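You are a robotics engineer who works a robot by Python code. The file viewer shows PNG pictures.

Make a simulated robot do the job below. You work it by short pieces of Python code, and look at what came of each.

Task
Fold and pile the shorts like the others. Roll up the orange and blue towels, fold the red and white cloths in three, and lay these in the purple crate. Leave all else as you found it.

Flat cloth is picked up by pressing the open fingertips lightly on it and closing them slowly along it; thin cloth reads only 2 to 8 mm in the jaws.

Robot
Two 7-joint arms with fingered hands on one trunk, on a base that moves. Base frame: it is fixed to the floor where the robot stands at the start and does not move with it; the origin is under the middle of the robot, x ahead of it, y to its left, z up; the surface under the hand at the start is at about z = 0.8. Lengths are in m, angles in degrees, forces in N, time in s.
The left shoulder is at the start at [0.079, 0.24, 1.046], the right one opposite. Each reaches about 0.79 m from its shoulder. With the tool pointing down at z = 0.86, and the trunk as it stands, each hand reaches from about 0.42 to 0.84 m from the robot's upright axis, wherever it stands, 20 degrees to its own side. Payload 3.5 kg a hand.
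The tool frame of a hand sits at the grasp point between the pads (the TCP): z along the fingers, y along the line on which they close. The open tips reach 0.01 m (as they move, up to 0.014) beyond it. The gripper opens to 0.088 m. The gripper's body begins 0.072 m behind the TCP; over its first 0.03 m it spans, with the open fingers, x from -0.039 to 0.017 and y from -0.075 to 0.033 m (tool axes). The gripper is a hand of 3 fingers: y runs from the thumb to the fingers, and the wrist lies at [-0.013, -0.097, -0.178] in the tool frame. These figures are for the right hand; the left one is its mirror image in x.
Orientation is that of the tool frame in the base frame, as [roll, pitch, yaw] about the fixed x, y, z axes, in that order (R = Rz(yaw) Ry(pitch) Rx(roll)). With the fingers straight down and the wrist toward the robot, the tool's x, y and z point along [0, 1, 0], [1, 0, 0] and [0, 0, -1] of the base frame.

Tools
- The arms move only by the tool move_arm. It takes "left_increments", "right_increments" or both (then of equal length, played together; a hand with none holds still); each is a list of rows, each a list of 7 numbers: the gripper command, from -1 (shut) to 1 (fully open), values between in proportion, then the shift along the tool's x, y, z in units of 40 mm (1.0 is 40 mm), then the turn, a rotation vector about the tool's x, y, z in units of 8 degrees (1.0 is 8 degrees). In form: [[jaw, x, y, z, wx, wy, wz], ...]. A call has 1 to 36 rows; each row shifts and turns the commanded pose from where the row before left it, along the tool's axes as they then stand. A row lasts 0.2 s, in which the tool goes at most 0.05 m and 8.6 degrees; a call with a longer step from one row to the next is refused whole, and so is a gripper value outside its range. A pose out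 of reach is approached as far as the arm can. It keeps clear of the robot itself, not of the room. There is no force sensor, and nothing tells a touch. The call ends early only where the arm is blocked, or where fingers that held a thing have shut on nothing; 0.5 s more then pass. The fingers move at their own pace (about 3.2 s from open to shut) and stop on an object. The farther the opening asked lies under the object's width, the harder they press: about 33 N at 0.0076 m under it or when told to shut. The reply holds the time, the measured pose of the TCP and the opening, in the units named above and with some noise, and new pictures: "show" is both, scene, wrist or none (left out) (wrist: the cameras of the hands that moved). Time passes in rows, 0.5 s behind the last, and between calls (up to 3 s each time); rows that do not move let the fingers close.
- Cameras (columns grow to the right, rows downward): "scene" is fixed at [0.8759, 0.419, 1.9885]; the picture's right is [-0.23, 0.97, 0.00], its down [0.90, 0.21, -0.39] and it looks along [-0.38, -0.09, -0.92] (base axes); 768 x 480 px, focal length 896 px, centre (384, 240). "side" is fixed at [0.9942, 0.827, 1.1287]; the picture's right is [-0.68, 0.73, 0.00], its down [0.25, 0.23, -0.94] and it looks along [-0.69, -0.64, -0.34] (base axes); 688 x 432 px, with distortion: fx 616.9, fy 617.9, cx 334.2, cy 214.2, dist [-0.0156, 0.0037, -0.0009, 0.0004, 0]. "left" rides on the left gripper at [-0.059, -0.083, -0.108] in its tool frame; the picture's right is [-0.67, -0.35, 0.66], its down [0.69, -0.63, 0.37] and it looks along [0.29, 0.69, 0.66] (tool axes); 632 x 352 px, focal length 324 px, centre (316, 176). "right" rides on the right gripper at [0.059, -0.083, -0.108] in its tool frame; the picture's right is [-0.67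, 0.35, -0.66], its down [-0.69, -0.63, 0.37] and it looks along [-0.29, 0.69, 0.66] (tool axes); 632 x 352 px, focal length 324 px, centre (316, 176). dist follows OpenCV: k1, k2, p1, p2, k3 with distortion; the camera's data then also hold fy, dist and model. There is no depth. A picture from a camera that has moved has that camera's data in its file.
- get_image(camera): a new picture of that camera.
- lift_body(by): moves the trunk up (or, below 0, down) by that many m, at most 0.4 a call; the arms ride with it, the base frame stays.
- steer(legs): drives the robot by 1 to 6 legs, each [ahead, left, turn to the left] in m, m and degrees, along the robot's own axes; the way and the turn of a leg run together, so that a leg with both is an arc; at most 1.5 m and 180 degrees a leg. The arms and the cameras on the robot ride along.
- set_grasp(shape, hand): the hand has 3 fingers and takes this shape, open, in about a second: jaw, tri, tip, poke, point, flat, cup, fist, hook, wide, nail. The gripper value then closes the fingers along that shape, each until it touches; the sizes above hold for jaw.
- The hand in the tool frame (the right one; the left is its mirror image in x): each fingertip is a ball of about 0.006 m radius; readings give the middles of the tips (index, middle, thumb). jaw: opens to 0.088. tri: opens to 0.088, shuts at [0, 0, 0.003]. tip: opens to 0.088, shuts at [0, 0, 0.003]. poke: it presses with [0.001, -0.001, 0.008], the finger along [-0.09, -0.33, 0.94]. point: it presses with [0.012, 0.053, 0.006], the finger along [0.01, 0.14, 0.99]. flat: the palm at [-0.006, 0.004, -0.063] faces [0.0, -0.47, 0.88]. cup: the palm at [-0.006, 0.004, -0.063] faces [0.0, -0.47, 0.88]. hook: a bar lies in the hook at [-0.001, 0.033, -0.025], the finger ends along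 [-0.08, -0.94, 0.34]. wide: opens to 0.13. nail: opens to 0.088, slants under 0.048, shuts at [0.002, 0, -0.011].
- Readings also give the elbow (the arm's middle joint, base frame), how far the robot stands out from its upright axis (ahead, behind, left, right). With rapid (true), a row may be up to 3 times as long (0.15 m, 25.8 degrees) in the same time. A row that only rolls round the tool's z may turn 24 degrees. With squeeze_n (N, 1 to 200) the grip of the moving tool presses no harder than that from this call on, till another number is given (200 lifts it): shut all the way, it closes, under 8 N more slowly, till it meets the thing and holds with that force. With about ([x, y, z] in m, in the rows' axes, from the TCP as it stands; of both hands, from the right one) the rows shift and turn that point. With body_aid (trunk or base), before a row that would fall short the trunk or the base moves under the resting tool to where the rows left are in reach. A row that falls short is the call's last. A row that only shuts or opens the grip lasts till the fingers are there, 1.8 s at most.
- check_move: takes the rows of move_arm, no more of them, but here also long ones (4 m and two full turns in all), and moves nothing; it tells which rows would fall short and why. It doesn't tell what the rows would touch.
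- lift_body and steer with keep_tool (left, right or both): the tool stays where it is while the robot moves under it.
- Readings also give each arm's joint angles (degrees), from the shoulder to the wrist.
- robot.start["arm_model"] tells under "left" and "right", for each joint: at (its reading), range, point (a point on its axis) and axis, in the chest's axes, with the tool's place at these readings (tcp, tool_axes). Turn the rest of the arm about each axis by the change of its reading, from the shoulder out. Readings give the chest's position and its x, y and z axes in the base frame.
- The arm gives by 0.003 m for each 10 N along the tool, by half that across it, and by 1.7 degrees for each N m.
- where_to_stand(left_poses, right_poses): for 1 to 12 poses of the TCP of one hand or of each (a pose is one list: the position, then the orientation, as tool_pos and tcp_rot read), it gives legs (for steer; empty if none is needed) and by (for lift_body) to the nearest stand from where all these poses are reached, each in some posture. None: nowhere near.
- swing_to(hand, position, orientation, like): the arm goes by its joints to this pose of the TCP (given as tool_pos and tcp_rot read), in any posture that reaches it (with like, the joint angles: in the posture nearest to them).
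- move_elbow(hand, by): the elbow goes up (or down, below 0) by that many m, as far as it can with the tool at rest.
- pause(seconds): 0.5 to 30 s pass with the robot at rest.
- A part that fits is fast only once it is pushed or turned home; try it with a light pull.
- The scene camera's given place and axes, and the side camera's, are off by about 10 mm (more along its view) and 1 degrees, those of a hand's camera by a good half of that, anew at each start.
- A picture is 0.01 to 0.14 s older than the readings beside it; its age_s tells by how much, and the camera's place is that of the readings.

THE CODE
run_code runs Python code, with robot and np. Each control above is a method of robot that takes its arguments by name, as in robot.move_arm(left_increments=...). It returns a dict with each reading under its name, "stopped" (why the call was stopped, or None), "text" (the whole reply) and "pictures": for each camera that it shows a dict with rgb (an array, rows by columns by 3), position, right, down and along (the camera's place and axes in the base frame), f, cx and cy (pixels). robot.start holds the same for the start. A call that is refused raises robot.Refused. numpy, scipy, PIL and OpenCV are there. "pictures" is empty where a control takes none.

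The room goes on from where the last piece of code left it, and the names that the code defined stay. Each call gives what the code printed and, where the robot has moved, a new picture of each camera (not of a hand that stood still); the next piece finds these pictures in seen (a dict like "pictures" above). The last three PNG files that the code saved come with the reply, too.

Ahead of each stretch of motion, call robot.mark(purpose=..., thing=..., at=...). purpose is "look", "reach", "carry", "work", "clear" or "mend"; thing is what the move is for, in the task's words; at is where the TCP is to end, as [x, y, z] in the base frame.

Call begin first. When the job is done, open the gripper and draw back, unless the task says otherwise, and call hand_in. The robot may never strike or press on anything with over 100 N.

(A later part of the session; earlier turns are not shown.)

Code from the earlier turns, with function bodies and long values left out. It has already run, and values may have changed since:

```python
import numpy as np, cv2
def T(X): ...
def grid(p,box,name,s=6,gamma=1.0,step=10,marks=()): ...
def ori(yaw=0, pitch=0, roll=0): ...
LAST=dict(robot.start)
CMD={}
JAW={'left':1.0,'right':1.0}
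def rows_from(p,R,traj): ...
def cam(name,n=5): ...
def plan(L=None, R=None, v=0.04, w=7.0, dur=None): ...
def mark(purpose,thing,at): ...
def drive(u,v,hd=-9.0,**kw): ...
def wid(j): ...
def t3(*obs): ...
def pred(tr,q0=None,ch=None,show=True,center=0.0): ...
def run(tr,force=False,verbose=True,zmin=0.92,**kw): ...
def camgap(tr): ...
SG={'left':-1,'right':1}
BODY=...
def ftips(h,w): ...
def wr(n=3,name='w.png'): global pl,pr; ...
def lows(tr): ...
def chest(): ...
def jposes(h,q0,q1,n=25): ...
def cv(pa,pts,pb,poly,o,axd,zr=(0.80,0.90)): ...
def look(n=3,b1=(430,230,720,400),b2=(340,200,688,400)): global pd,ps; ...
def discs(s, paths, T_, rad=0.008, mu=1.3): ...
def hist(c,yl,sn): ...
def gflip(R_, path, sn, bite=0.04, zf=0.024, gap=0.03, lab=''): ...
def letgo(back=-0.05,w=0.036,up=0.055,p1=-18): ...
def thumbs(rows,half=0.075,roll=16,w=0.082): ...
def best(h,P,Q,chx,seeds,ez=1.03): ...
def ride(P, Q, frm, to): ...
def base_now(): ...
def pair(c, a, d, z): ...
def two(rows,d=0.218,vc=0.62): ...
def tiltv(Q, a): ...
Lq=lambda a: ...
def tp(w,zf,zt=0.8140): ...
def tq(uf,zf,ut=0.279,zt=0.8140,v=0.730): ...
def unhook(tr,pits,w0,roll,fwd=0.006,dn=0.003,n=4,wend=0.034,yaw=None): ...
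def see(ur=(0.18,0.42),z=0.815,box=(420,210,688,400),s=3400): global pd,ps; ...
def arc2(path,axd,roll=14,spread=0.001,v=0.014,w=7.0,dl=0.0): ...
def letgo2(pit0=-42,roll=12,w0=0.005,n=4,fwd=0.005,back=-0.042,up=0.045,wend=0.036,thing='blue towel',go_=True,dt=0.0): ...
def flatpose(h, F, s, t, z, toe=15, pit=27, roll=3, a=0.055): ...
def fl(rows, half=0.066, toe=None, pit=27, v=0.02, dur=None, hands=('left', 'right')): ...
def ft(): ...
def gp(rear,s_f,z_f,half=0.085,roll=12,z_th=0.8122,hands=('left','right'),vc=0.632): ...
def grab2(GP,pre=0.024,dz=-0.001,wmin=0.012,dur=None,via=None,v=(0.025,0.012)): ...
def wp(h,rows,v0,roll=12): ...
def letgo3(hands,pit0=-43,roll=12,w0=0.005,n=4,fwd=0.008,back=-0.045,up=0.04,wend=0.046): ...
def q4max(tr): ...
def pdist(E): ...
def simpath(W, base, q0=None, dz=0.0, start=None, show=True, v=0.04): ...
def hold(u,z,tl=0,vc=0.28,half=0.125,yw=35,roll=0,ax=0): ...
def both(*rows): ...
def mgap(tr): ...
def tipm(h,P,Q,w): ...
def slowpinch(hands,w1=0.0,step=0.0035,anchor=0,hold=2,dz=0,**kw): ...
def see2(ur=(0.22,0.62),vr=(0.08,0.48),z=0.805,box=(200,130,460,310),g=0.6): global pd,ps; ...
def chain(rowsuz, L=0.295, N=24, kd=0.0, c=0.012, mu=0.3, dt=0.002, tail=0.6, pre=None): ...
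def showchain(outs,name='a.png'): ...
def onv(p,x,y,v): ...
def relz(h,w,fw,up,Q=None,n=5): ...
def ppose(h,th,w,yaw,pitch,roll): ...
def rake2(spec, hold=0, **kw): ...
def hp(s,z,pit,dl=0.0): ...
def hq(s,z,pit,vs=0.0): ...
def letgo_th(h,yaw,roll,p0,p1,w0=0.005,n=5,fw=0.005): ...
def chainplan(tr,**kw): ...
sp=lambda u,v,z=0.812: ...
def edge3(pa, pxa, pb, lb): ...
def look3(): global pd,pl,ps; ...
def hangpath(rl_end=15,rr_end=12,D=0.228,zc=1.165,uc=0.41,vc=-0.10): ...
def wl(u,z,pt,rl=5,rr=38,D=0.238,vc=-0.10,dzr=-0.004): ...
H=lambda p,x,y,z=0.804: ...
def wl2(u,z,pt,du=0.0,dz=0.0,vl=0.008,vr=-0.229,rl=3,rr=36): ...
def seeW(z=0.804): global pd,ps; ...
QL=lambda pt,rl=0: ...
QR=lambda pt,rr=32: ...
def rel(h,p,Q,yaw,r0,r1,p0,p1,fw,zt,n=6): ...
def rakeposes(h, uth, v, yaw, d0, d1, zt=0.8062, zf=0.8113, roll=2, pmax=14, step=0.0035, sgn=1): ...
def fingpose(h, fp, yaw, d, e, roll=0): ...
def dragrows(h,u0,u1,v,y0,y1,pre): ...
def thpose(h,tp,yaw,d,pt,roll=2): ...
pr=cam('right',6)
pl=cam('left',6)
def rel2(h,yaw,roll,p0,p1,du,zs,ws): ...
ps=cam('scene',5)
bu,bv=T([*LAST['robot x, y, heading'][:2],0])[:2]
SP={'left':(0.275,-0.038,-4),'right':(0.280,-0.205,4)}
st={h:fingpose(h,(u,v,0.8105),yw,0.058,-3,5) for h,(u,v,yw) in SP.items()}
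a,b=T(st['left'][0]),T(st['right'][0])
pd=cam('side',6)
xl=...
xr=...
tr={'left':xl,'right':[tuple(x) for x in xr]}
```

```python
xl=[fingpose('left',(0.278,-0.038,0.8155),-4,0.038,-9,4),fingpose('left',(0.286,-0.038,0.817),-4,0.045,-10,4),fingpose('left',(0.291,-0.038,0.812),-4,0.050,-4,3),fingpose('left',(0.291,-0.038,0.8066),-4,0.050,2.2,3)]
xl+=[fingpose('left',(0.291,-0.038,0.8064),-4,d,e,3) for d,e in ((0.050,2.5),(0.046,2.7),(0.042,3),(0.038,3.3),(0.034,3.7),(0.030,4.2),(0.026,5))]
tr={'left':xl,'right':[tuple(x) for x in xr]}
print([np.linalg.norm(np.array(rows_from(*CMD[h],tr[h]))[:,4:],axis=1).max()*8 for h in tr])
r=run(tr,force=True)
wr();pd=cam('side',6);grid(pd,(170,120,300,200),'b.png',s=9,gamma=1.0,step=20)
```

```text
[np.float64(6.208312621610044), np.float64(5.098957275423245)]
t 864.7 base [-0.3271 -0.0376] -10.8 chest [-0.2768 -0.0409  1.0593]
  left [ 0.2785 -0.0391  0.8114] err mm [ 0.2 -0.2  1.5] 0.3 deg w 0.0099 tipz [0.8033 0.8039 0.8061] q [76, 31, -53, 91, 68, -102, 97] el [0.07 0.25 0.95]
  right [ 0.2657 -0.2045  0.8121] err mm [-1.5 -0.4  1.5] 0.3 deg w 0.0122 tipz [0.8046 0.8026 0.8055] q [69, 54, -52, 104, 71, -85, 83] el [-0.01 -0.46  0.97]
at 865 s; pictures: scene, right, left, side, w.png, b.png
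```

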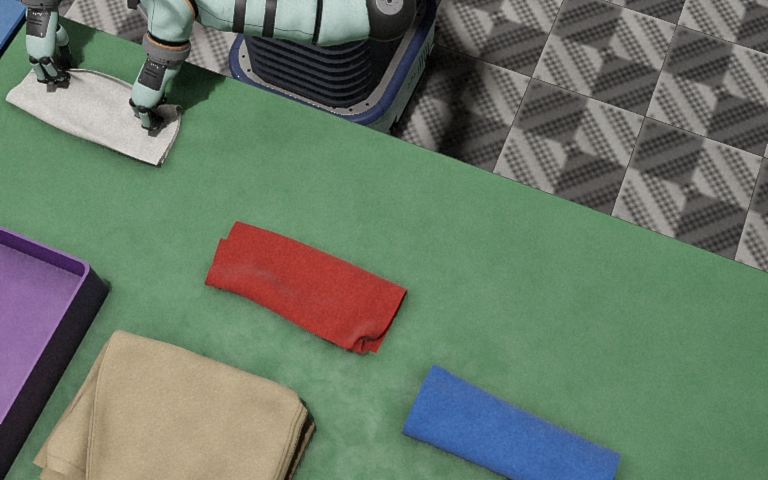

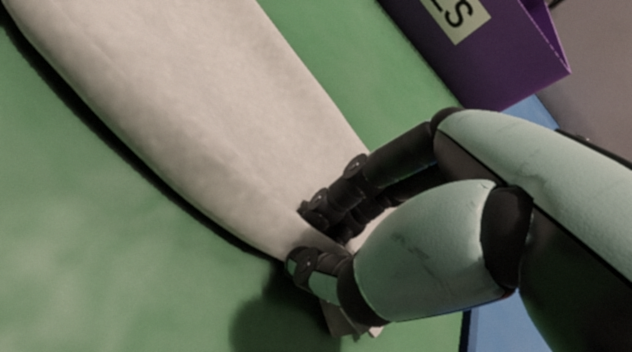

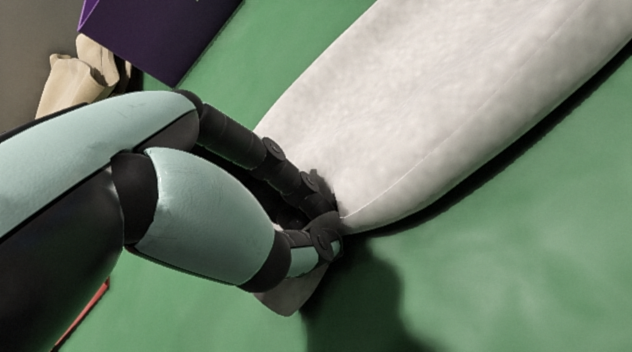

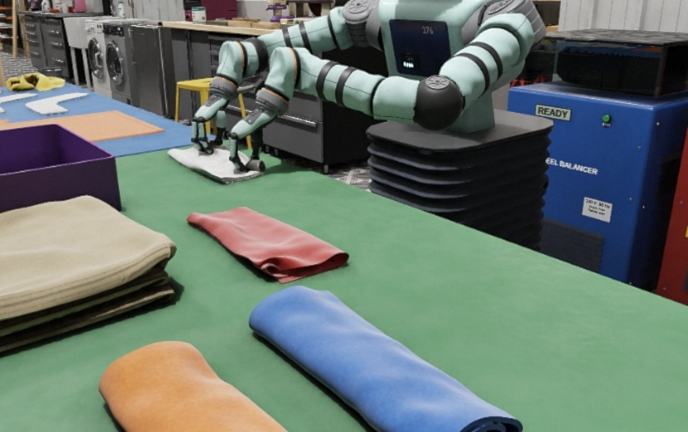

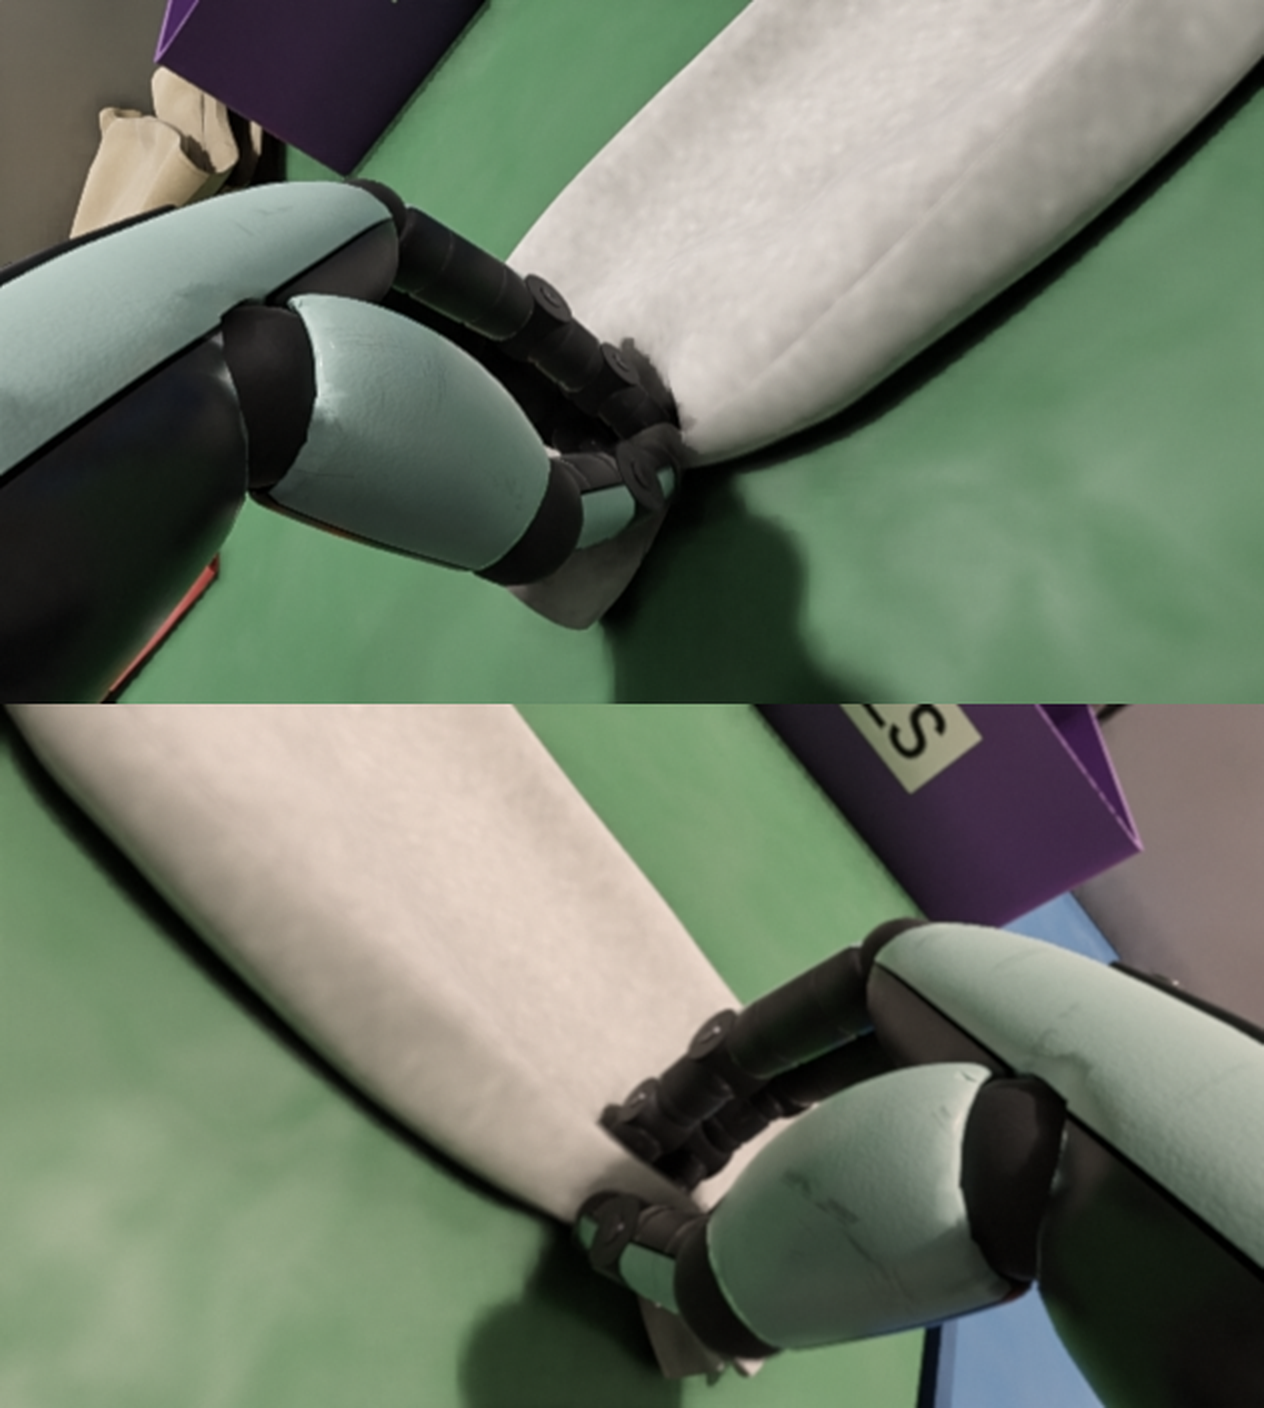

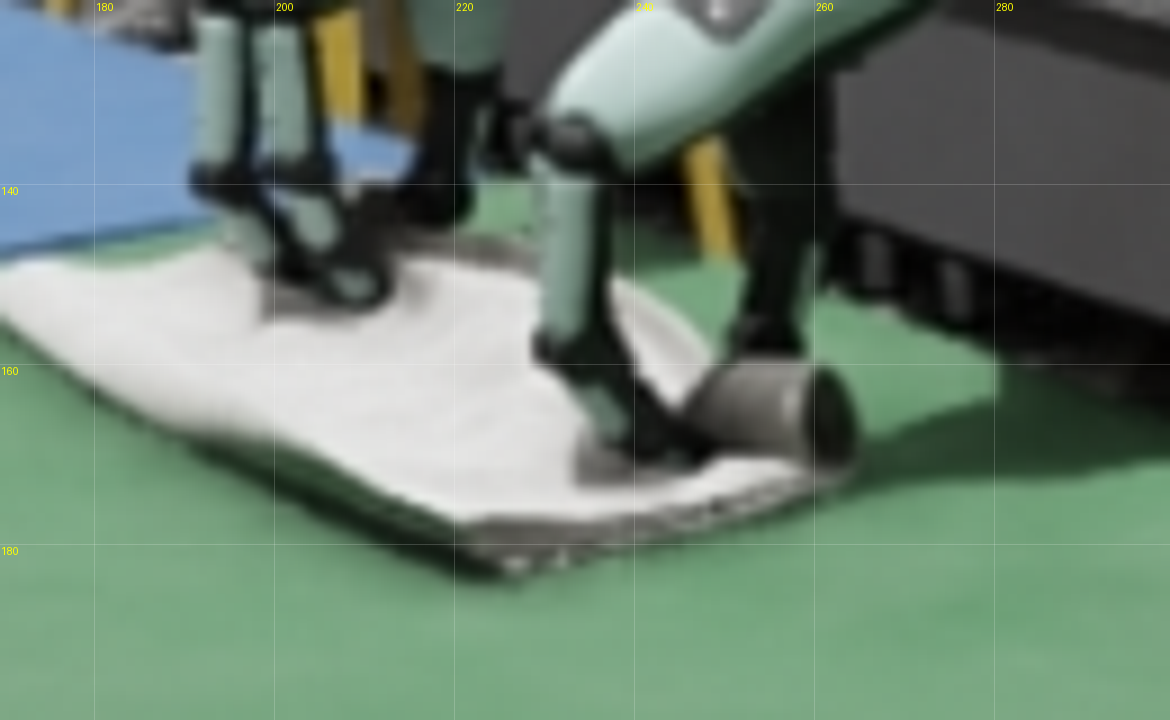

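```python
tr={}
for h,u,v,yw,rl in (('left',0.291,-0.038,-4,3),('right',0.280,-0.205,4,4)):
    x=[fingpose(h,(u,v,0.8072),yw,d,e,rl) for d,e in ((0.022,2),(0.0185,0))]
    p,Q,j=x[-1];x+=[(p,Q,-1)]*3;tr[h]=x
r=run(tr,force=True,squeeze_n=25)
print(LAST['left_width'],LAST['right_width'])
a,b=T(CMD['left'][0]),T(CMD['right'][0])
mark('carry','white cloth',(0.30,-0.04,0.925))
tr=plan(L=[((a[0]+0.004,a[1],0.845),ori(-5,6,-5),None),((0.31,-0.040,0.925),ori(-6,14,-6),None)],R=[((b[0]+0.008,b[1],0.845),ori(5,6,5),None),((0.31,-0.208,0.925),ori(6,14,6),None)],v=[0.011,0.02])
print(round(mgap(tr),3),camgap(tr).min().round(3))
r=run(tr,force=True)
wr();pd=cam('side',6);grid(pd,(150,70,300,200),'b.png',s=8,gamma=0.9,step=20)
ps=cam('scene',5);grid(ps,(0,0,200,180),'a.png',s=6,gamma=0.9,step=20)
```

```text
t 867.1 base [-0.327  -0.0375] -10.8 chest [-0.277  -0.0407  1.0593]
  left [ 0.2816 -0.0395  0.8111] err mm [-0.2 -0.3  1.5] 0.5 deg w 0.0042 tipz [0.803  0.802  0.8039] q [74, 32, -54, 95, 61, -99, 98] el [0.06 0.25 0.94]
  right [ 0.2696 -0.2038  0.8121] err mm [-1.2  0.   2.5] 0.3 deg w 0.0035 tipz [0.8032 0.804  0.8033] q [68, 54, -52, 105, 65, -82, 84] el [-0.01 -0.47  0.97]
0.0042 0.0035
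0.014 0.07
t 869.5 base [-0.3271 -0.0375] -10.8 chest [-0.2757 -0.041   1.0591]
  left [ 0.3098 -0.0401  0.9246] err mm [-0.2 -0.1 -0.4] 0.4 deg w 0.0026 tipz [0.9187 0.9177 0.917 ] q [81, 36, -48, 99, 62, -99, 96] el [0.08 0.26 0.99]
  right [ 0.3094 -0.2088  0.9246] err mm [-0.6 -0.8 -0.4] 0.1 deg w 0.0032 tipz [0.9172 0.9175 0.916 ] q [75, 57, -45, 105, 68, -80, 78] el [-0.   -0.47  1.01]
at 871 s; pictures: scene, right, left, side, w.png, b.png, a.png
```

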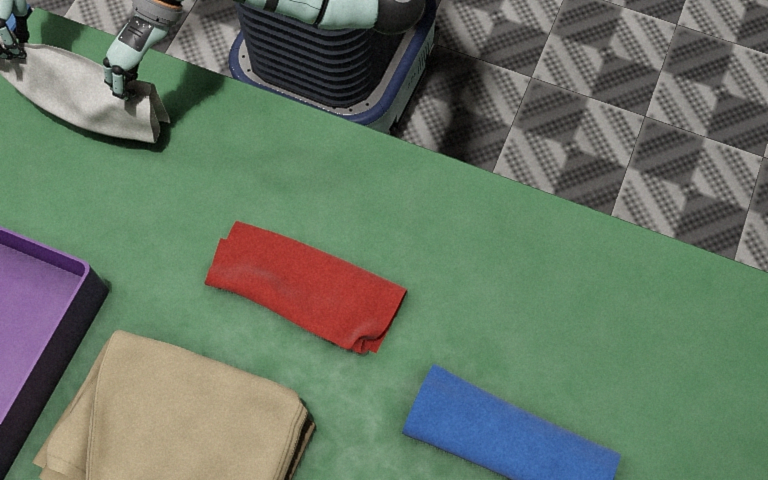

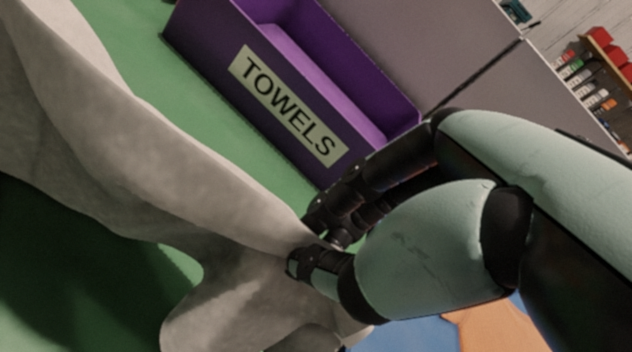

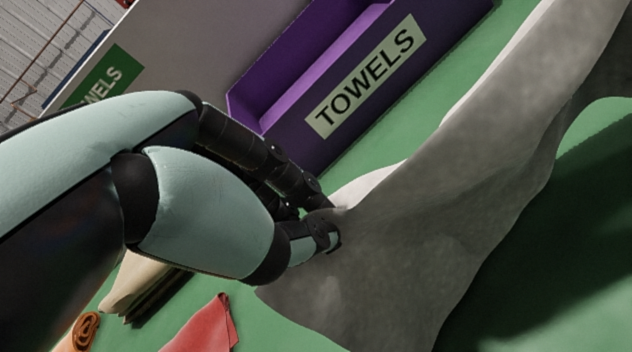

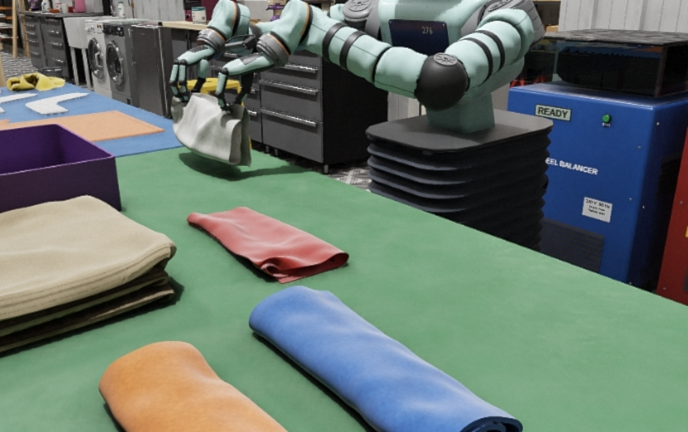

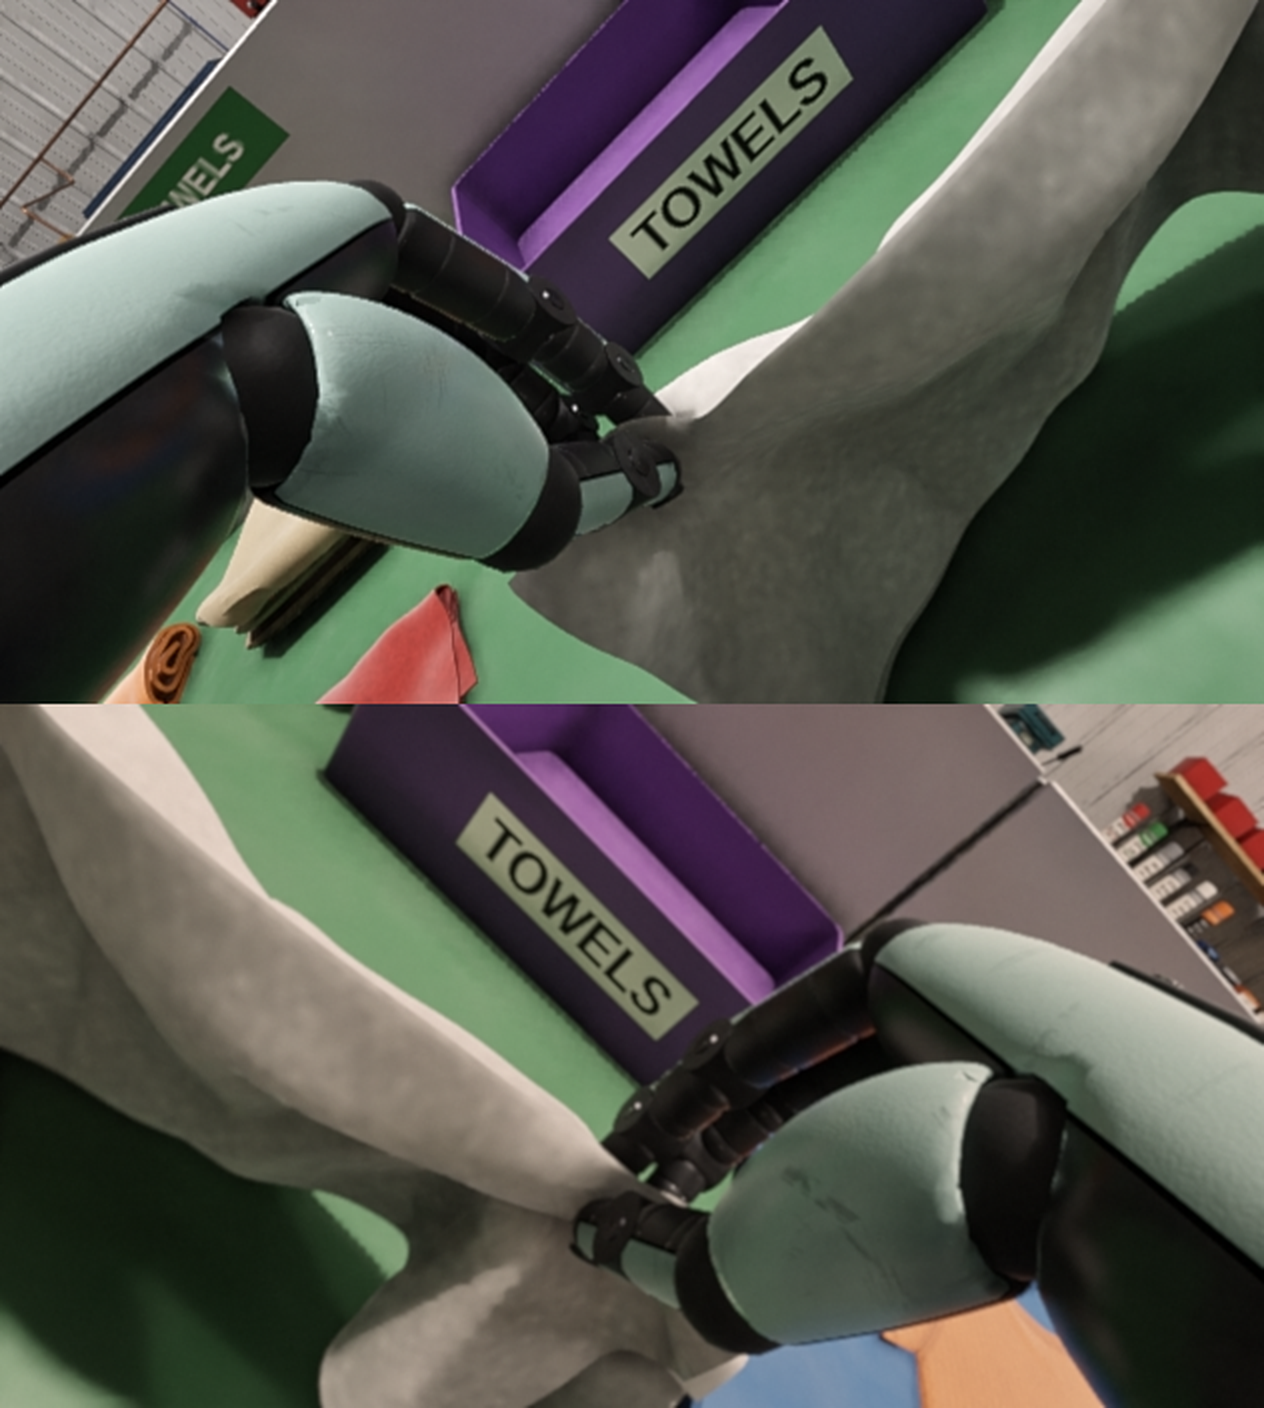

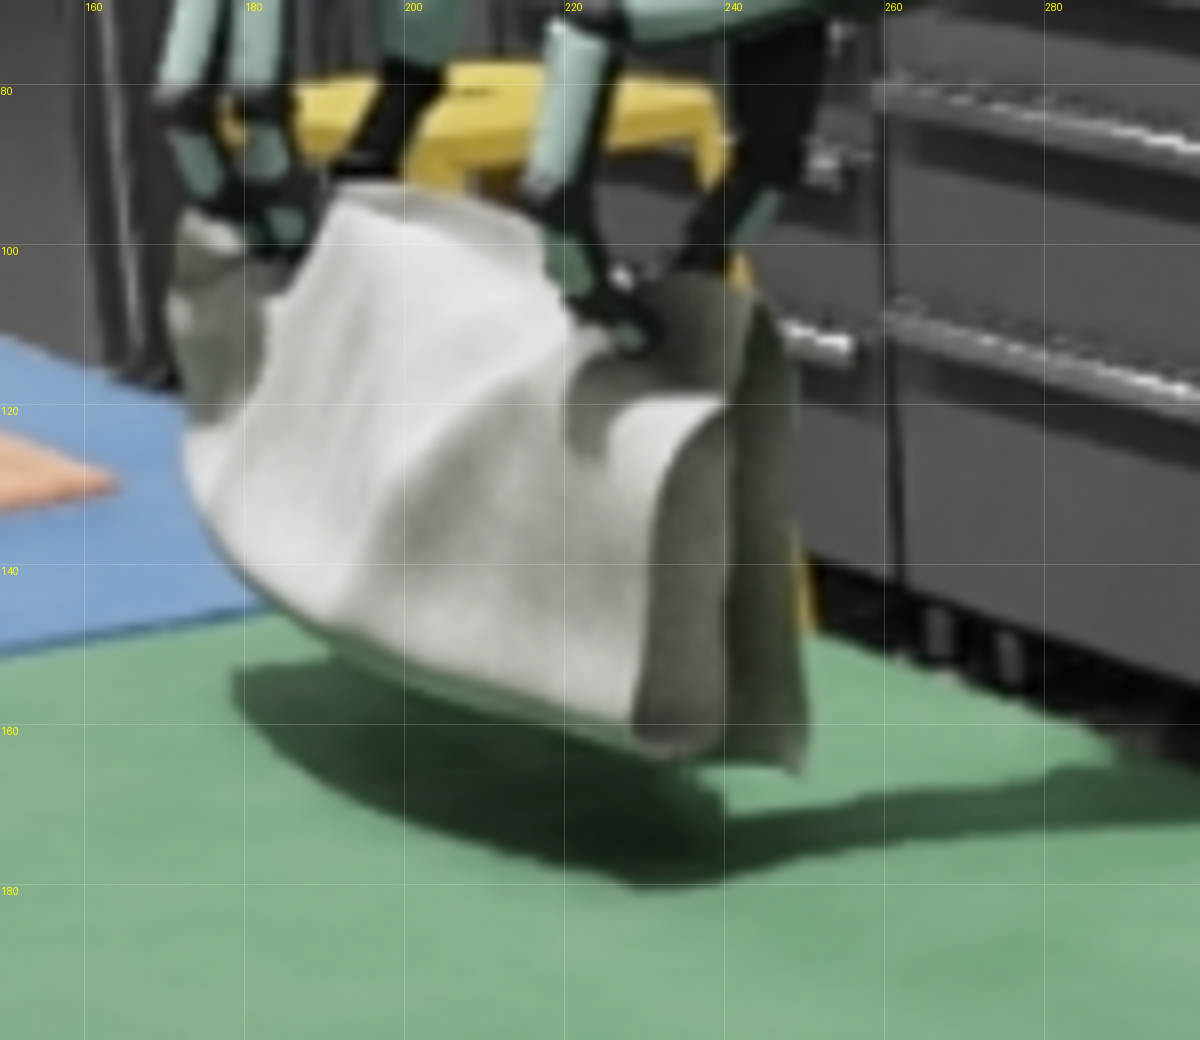

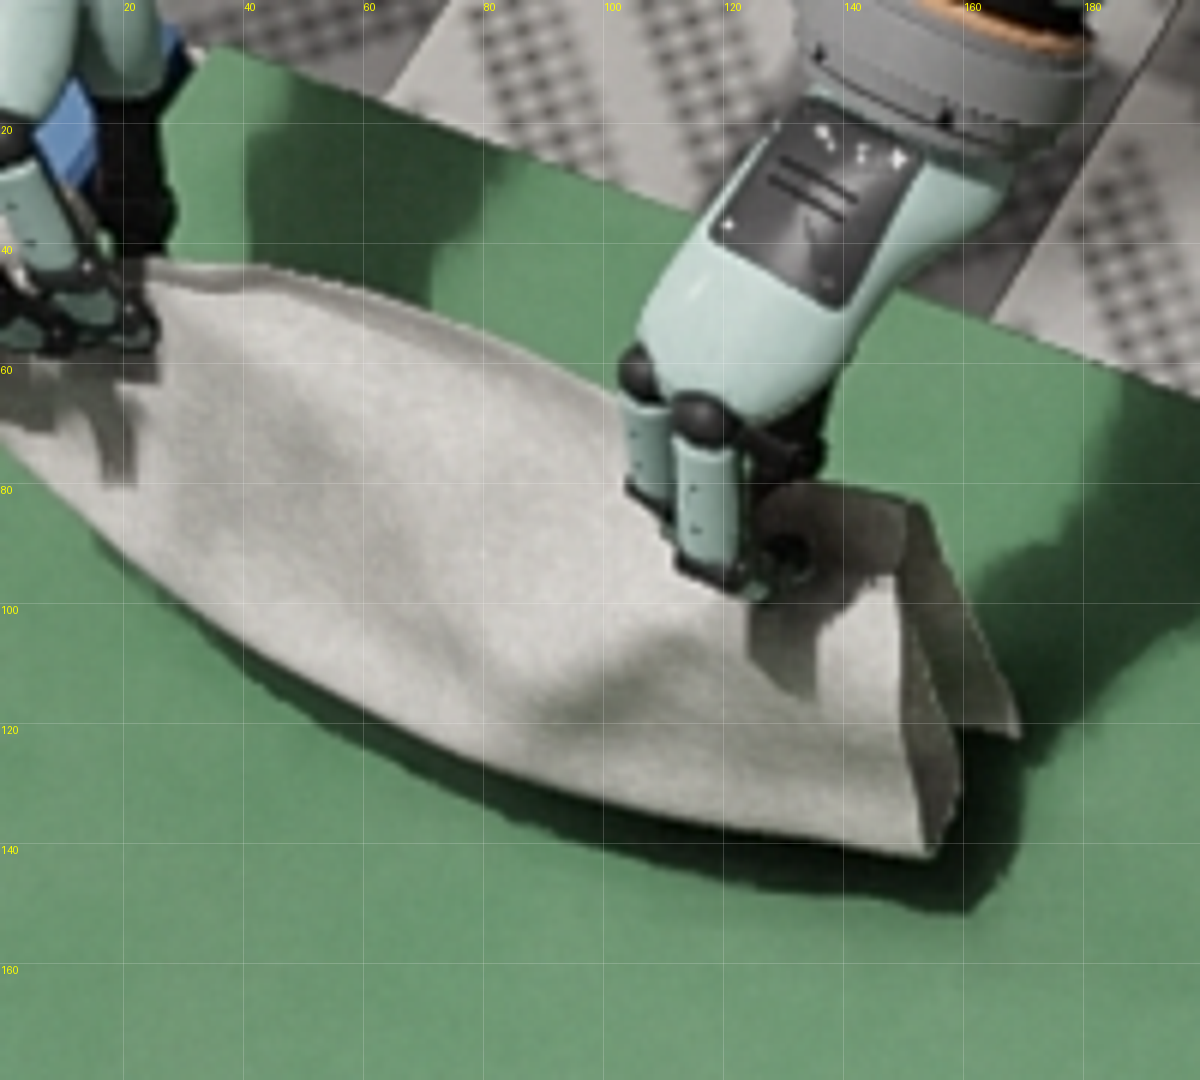

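```python
mark('carry','white cloth',(0.61,-0.053,1.005))
tr=plan(L=[((0.285,-0.040,1.005),ori(-6,4,-6),None)],R=[((0.285,-0.211,1.005),ori(6,4,6),None)],v=0.025)
print(round(mgap(tr),3),camgap(tr).min().round(3),q4max(tr))
r=run(tr,force=True)
r=drive(-0.005,-0.05,-10.8)
wr();pd=cam('side',4);grid(pd,(0,20,180,230),'b.png',s=5.5,gamma=0.9,step=20)
ps=cam('scene',4);grid(ps,(0,150,200,400),'a.png',s=4.5,gamma=0.9,step=20)
```

```text
0.036 0.092 {'left': np.float64(98.6), 'right': np.float64(104.2)}
t 872.1 base [-0.3271 -0.0375] -10.8 chest [-0.2756 -0.0411  1.0591]
  left [ 0.285  -0.0403  1.0044] err mm [ 0.  -0.3 -0.6] 0.1 deg w 0.001 tipz [0.9975 0.997  0.9971] q [93, 37, -44, 95, 88, -116, 101] el [0.09 0.25 1.05]
  right [ 0.2843 -0.2115  1.0054] err mm [-0.7 -0.5  0.4] 0.1 deg w 0.0032 tipz [0.9968 0.9971 0.9976] q [89, 60, -45, 101, 94, -96, 80] el [ 0.01 -0.46  1.07]
t 874.9 base [-0.0046 -0.046 ] -9.9 chest [ 0.048  -0.0496  1.059 ]
  left [ 0.6087 -0.0394  1.0033] err mm [0. 0. 0.] 0.0 deg w 0.0 tipz [0.9964 0.9945 0.9956] q [93, 37, -44, 94, 88, -115, 101] el [0.41 0.24 1.05]
  right [ 0.6107 -0.2105  1.0042] err mm [0. 0. 0.] 0.0 deg w 0.0032 tipz [0.9956 0.9959 0.9964] q [89, 60, -45, 101, 94, -96, 80] el [ 0.34 -0.47  1.07]
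at 876 s; pictures: scene, right, left, side, w.png, b.png, a.png
```

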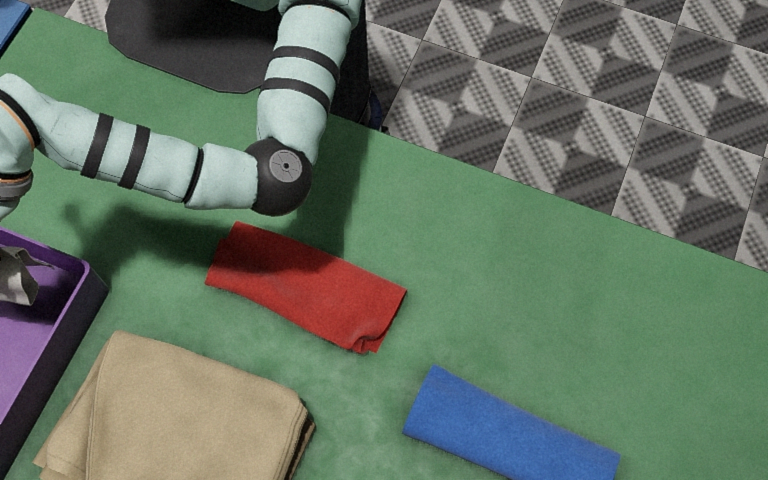

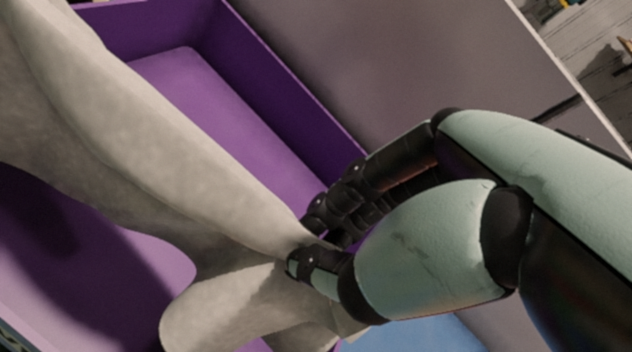

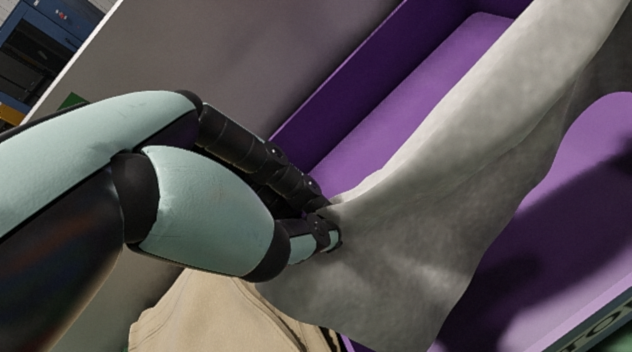

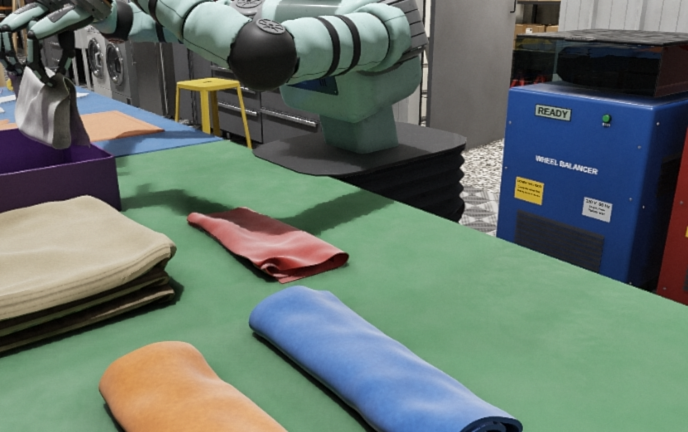

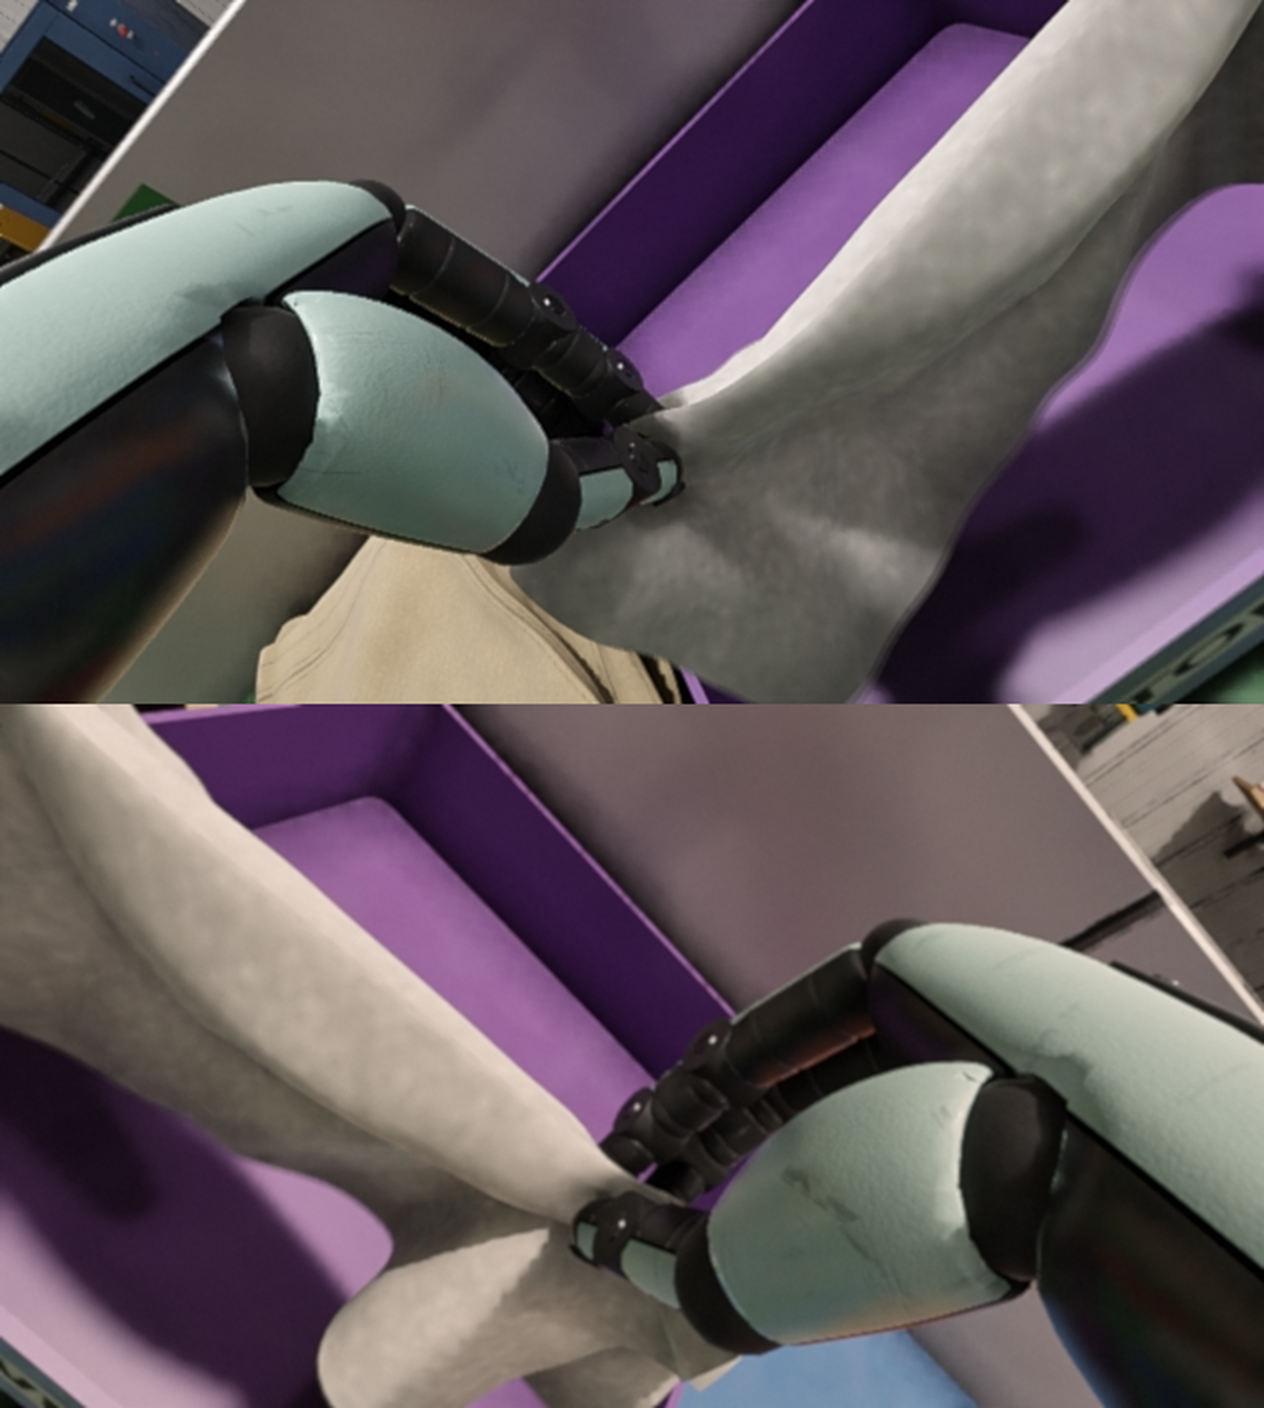

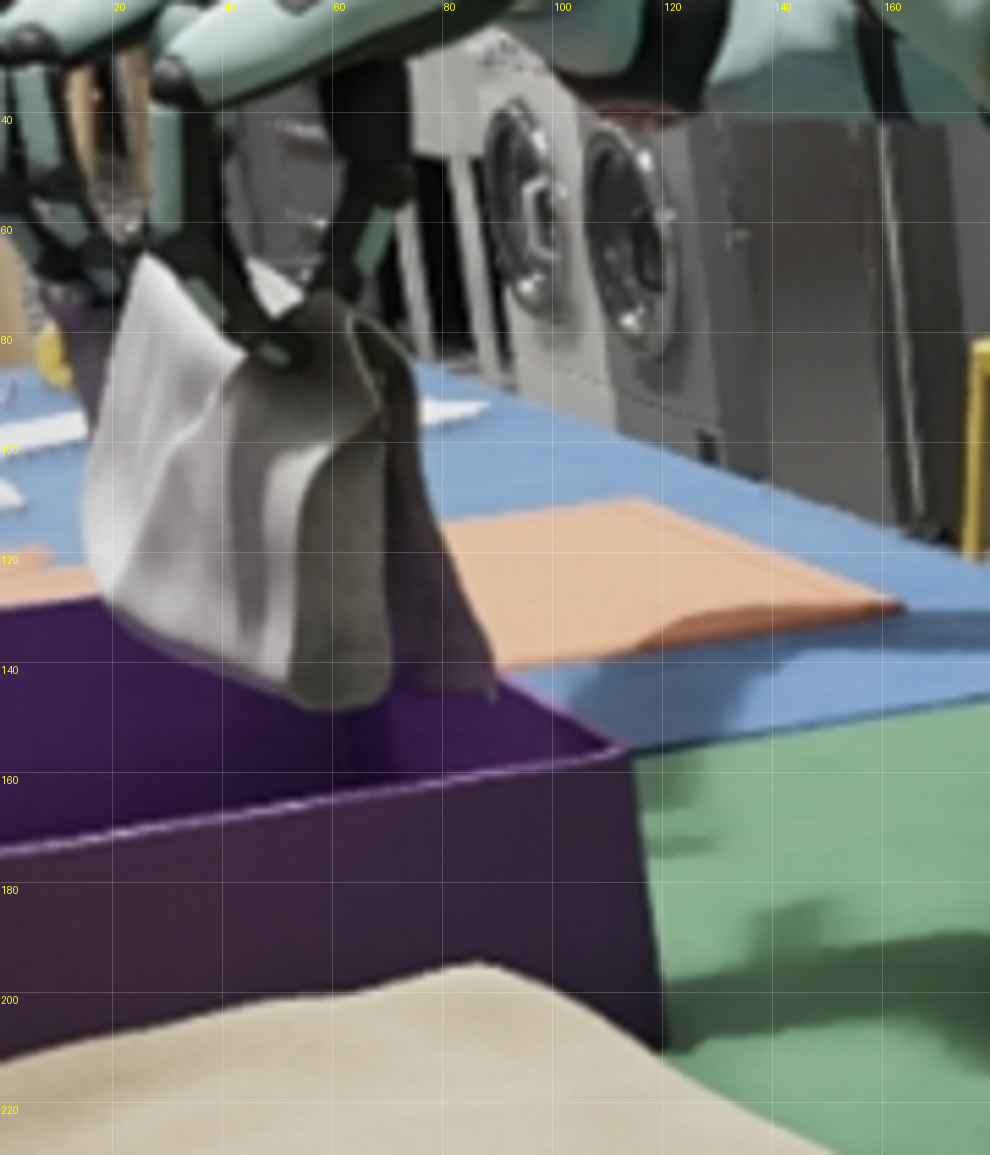

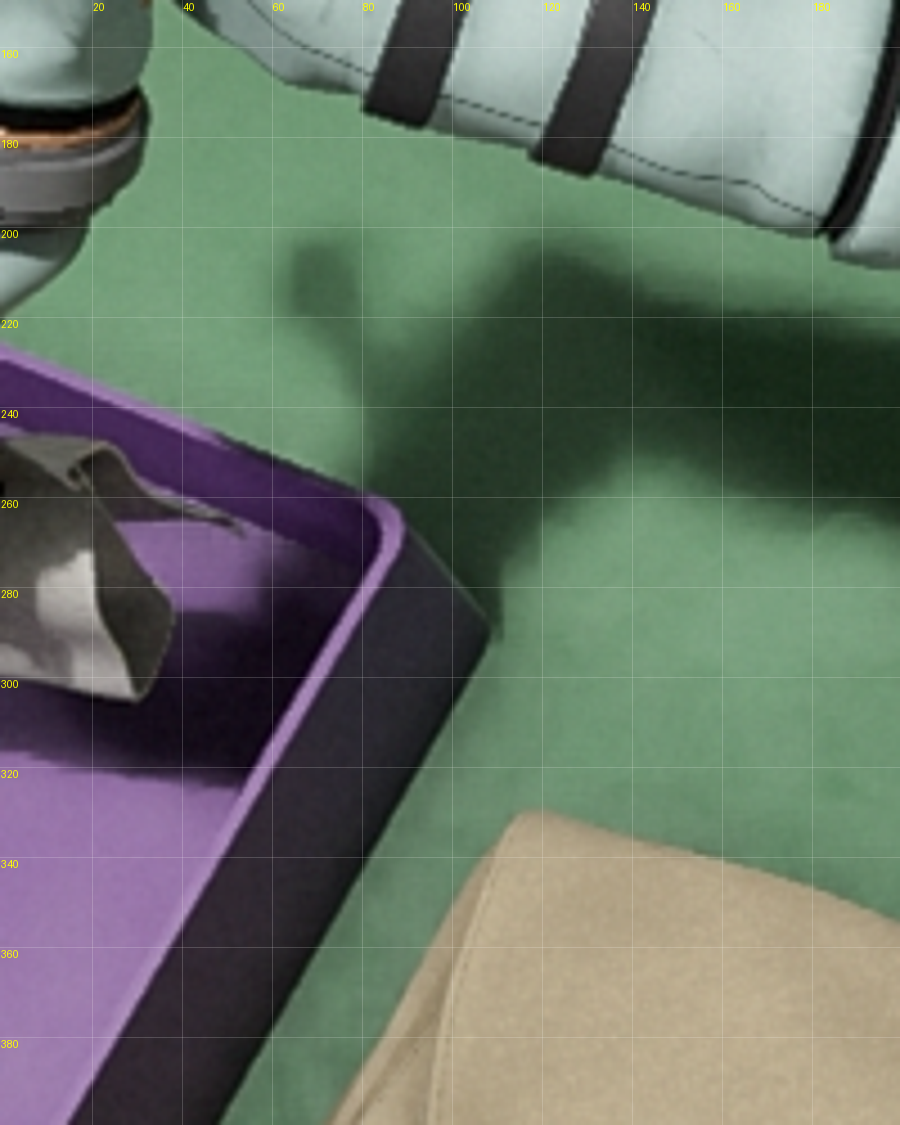

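```python
print('far-left floor corner',H(pr,186,47,0.806),'far-right',H(pl,478,11,0.806))
print('far floor edge',H(pr,320,186,0.806),H(pl,310,172,0.806),H(pl,400,85,0.806))
print('left floor edge',H(pr,130,61,0.806),' right floor edge',H(pl,515,18,0.806))
print('far rim',H(pl,270,140,0.887),H(pl,400,4,0.887),H(pr,230,8,0.887),H(pr,365,155,0.887))
print('near rim (inner edge)',H(ps,2,229,0.887),H(ps,78,263,0.887),'left rim inner',H(ps,80,278,0.887),H(ps,14,398,0.887))
print('near floor edge',H(ps,2,243,0.806),H(ps,76,275,0.806))
print(edge3(pl,[(310,172),(400,85)],pr,[(195,52),(320,186)]))
print('F corner',t3((ps,53.5,268),(pd,89.5,147)),'M-I fold',t3((ps,31,305),(pd,57,149)))
```

```text
far-left floor corner [0.8782 0.017  0.806 ] far-right [ 0.8742 -0.3127  0.806 ]
far floor edge [ 0.8738 -0.2466  0.806 ] [ 0.8834 -0.0012  0.806 ] [ 0.8793 -0.1782  0.806 ]
left floor edge [0.7905 0.0209 0.806 ]  right floor edge [ 0.8167 -0.3136  0.806 ]
far rim [ 8.922e-01 -3.000e-04  8.870e-01] [ 0.8925 -0.2364  0.887 ] [ 0.8955 -0.0025  0.887 ] [ 0.8888 -0.2529  0.887 ]
near rim (inner edge) [ 0.5495 -0.1117  0.887 ] [0.5548 0.0068 0.887 ] left rim inner [0.5723 0.0196 0.887 ] [0.742  0.0215 0.887 ]
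near floor edge [ 0.5498 -0.1483  0.806 ] [ 0.5536 -0.0262  0.806 ]
[[ 0.8983  0.0019  0.7939]
 [ 0.833  -0.1653  0.8439]]
[ 0.5767 -0.0116  0.903 ] [[-0.3, 0.3], [0.3, -0.1]]
[ 0.629  -0.0095  0.9082] [[1.5, -1.8], [-2.0, 0.3]]
F corner [ 0.5767 -0.0116  0.903 ] M-I fold [ 0.629  -0.0095  0.9082]
at 876 s; pictures: none, as the robot has not moved
```

```python
def cratecheck(tr,w=0.0):
    # least distance of the hand's spheres to the crate's walls
    out={}
    for h,x in tr.items():
        m=(9,None)
        for k,(p,Q,j) in enumerate(x):
            b=BODY.copy();b[:,0]*=SG[h];ww=wid(j) if j>-1 else 0
            f=np.array([1,1,-1,.9,.9,.6,.6,0,0,-.8,-.4,0,0,0,0]);b[:,1]+=f*ww/2
            P=np.array([T(p+Q@c) for c in b[:,:3]])
            for i,(c,rad) in enumerate(zip(P,b[:,3])):
                dz=max(c[2]-0.887,0)
                for nm,dd,inside in (('near',c[0]-0.549,-0.32<c[1]<0.025),('far',c[0]-0.892,-0.32<c[1]<0.025),('left',c[1]-0.022,0.545<c[0]<0.9),('right',c[1]+0.313,0.545<c[0]<0.9)):
                    if inside:
                        d=np.hypot(max(abs(dd)-0.004,0),dz)-rad
                        if d<m[0]:m=(round(d,4),(nm,k,i))
                d=np.hypot(0.91-c[0],max(c[2]-1.11,0))-rad
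                if d<m[0]:m=(round(d,4),('panel',k,i))
        out[h]=m
    return out
def wc(u,z,pt,vl=-0.056,vr=-0.227): return ((u,vl,z),ori(-6,pt,-6),None),((u,vr,z),ori(6,pt,6),None)
W=both(wc(0.615,0.965,-1,-0.05,-0.221),wc(0.60,0.916,-11),wc(0.622,0.888,-17),wc(0.662,0.853,-22),wc(0.686,0.831,-24))
tr=plan(**W,v=[0.016,0.015,0.012,0.015,0.011],w=5)
print(len(tr['left']),round(mgap(tr),3),camgap(tr).min().round(3),lows(tr),cratecheck(tr));pred(tr)
```

```text
17 0.022 0.078 {'left': np.float64(0.819), 'right': np.float64(0.819)} {'left': (np.float64(0.0389), ('near', 7, 9)), 'right': (np.float64(0.0389), ('near', 7, 9))}
 pred left q [104, 5, -46, 6, 87, -87, 46] el end [0.39 0.07 1.05] min z 1.01 v 0.07..0.24 err 0.0047
 pred right q [91, 32, -52, 40, 100, -96, 48] el end [ 0.4  -0.34  1.02] min z 1.02 v -0.47..-0.34 err 0.0003
at 876 s; pictures: none, as the robot has not moved
```

```python
def wc(u,z,pt,vl=-0.056,vr=-0.227,yl=-9): return ((u,vl,z),ori(yl,pt,-7),None),((u,vr,z),ori(6,pt,6),None)
W=both(wc(0.615,0.965,-1,-0.05,-0.221),wc(0.60,0.916,-11),wc(0.622,0.888,-16),wc(0.662,0.853,-18),wc(0.686,0.830,-18,yl=-11))
tr=plan(**W,v=[0.016,0.015,0.012,0.015,0.011],w=5)
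print(len(tr['left']),round(mgap(tr),3),camgap(tr).min().round(3),lows(tr),cratecheck(tr));pred(tr)
mark('carry','white cloth',(0.686,-0.056,0.83))
r=run(tr,force=True)
wr();ps=cam('scene',4);grid(ps,(0,200,140,400),'a.png',s=5.5,gamma=0.9,step=20)
```

```text
17 0.03 0.086 {'left': np.float64(0.8183), 'right': np.float64(0.8184)} {'left': (np.float64(0.039), ('near', 7, 9)), 'right': (np.float64(0.0388), ('near', 7, 9))}
 pred left q [93, 15, -45, 35, 83, -90, 55] el end [0.41 0.13 1.01] min z 1.00 v 0.13..0.24 err 0.0003
 pred right q [86, 37, -52, 53, 95, -90, 52] el end [ 0.39 -0.37  1.01] min z 1.01 v -0.47..-0.37 err 0.0003
t 879.6 base [-0.0046 -0.046 ] -9.9 chest [ 0.0476 -0.0498  1.0591]
  left [ 0.6866 -0.0563  0.8309] err mm [ 0.6 -0.3  0.9] 0.1 deg w 0.0 tipz [0.8193 0.8232 0.8254] q [93, 15, -45, 37, 84, -91, 56] el [0.4  0.13 1.01]
  right [ 0.6855 -0.2274  0.8304] err mm [-0.5 -0.4  0.4] 0.3 deg w 0.0032 tipz [0.8195 0.8195 0.8247] q [86, 38, -52, 55, 95, -91, 53] el [ 0.38 -0.38  1.01]
at 880 s; pictures: scene, right, left, side, w.png, a.png
```

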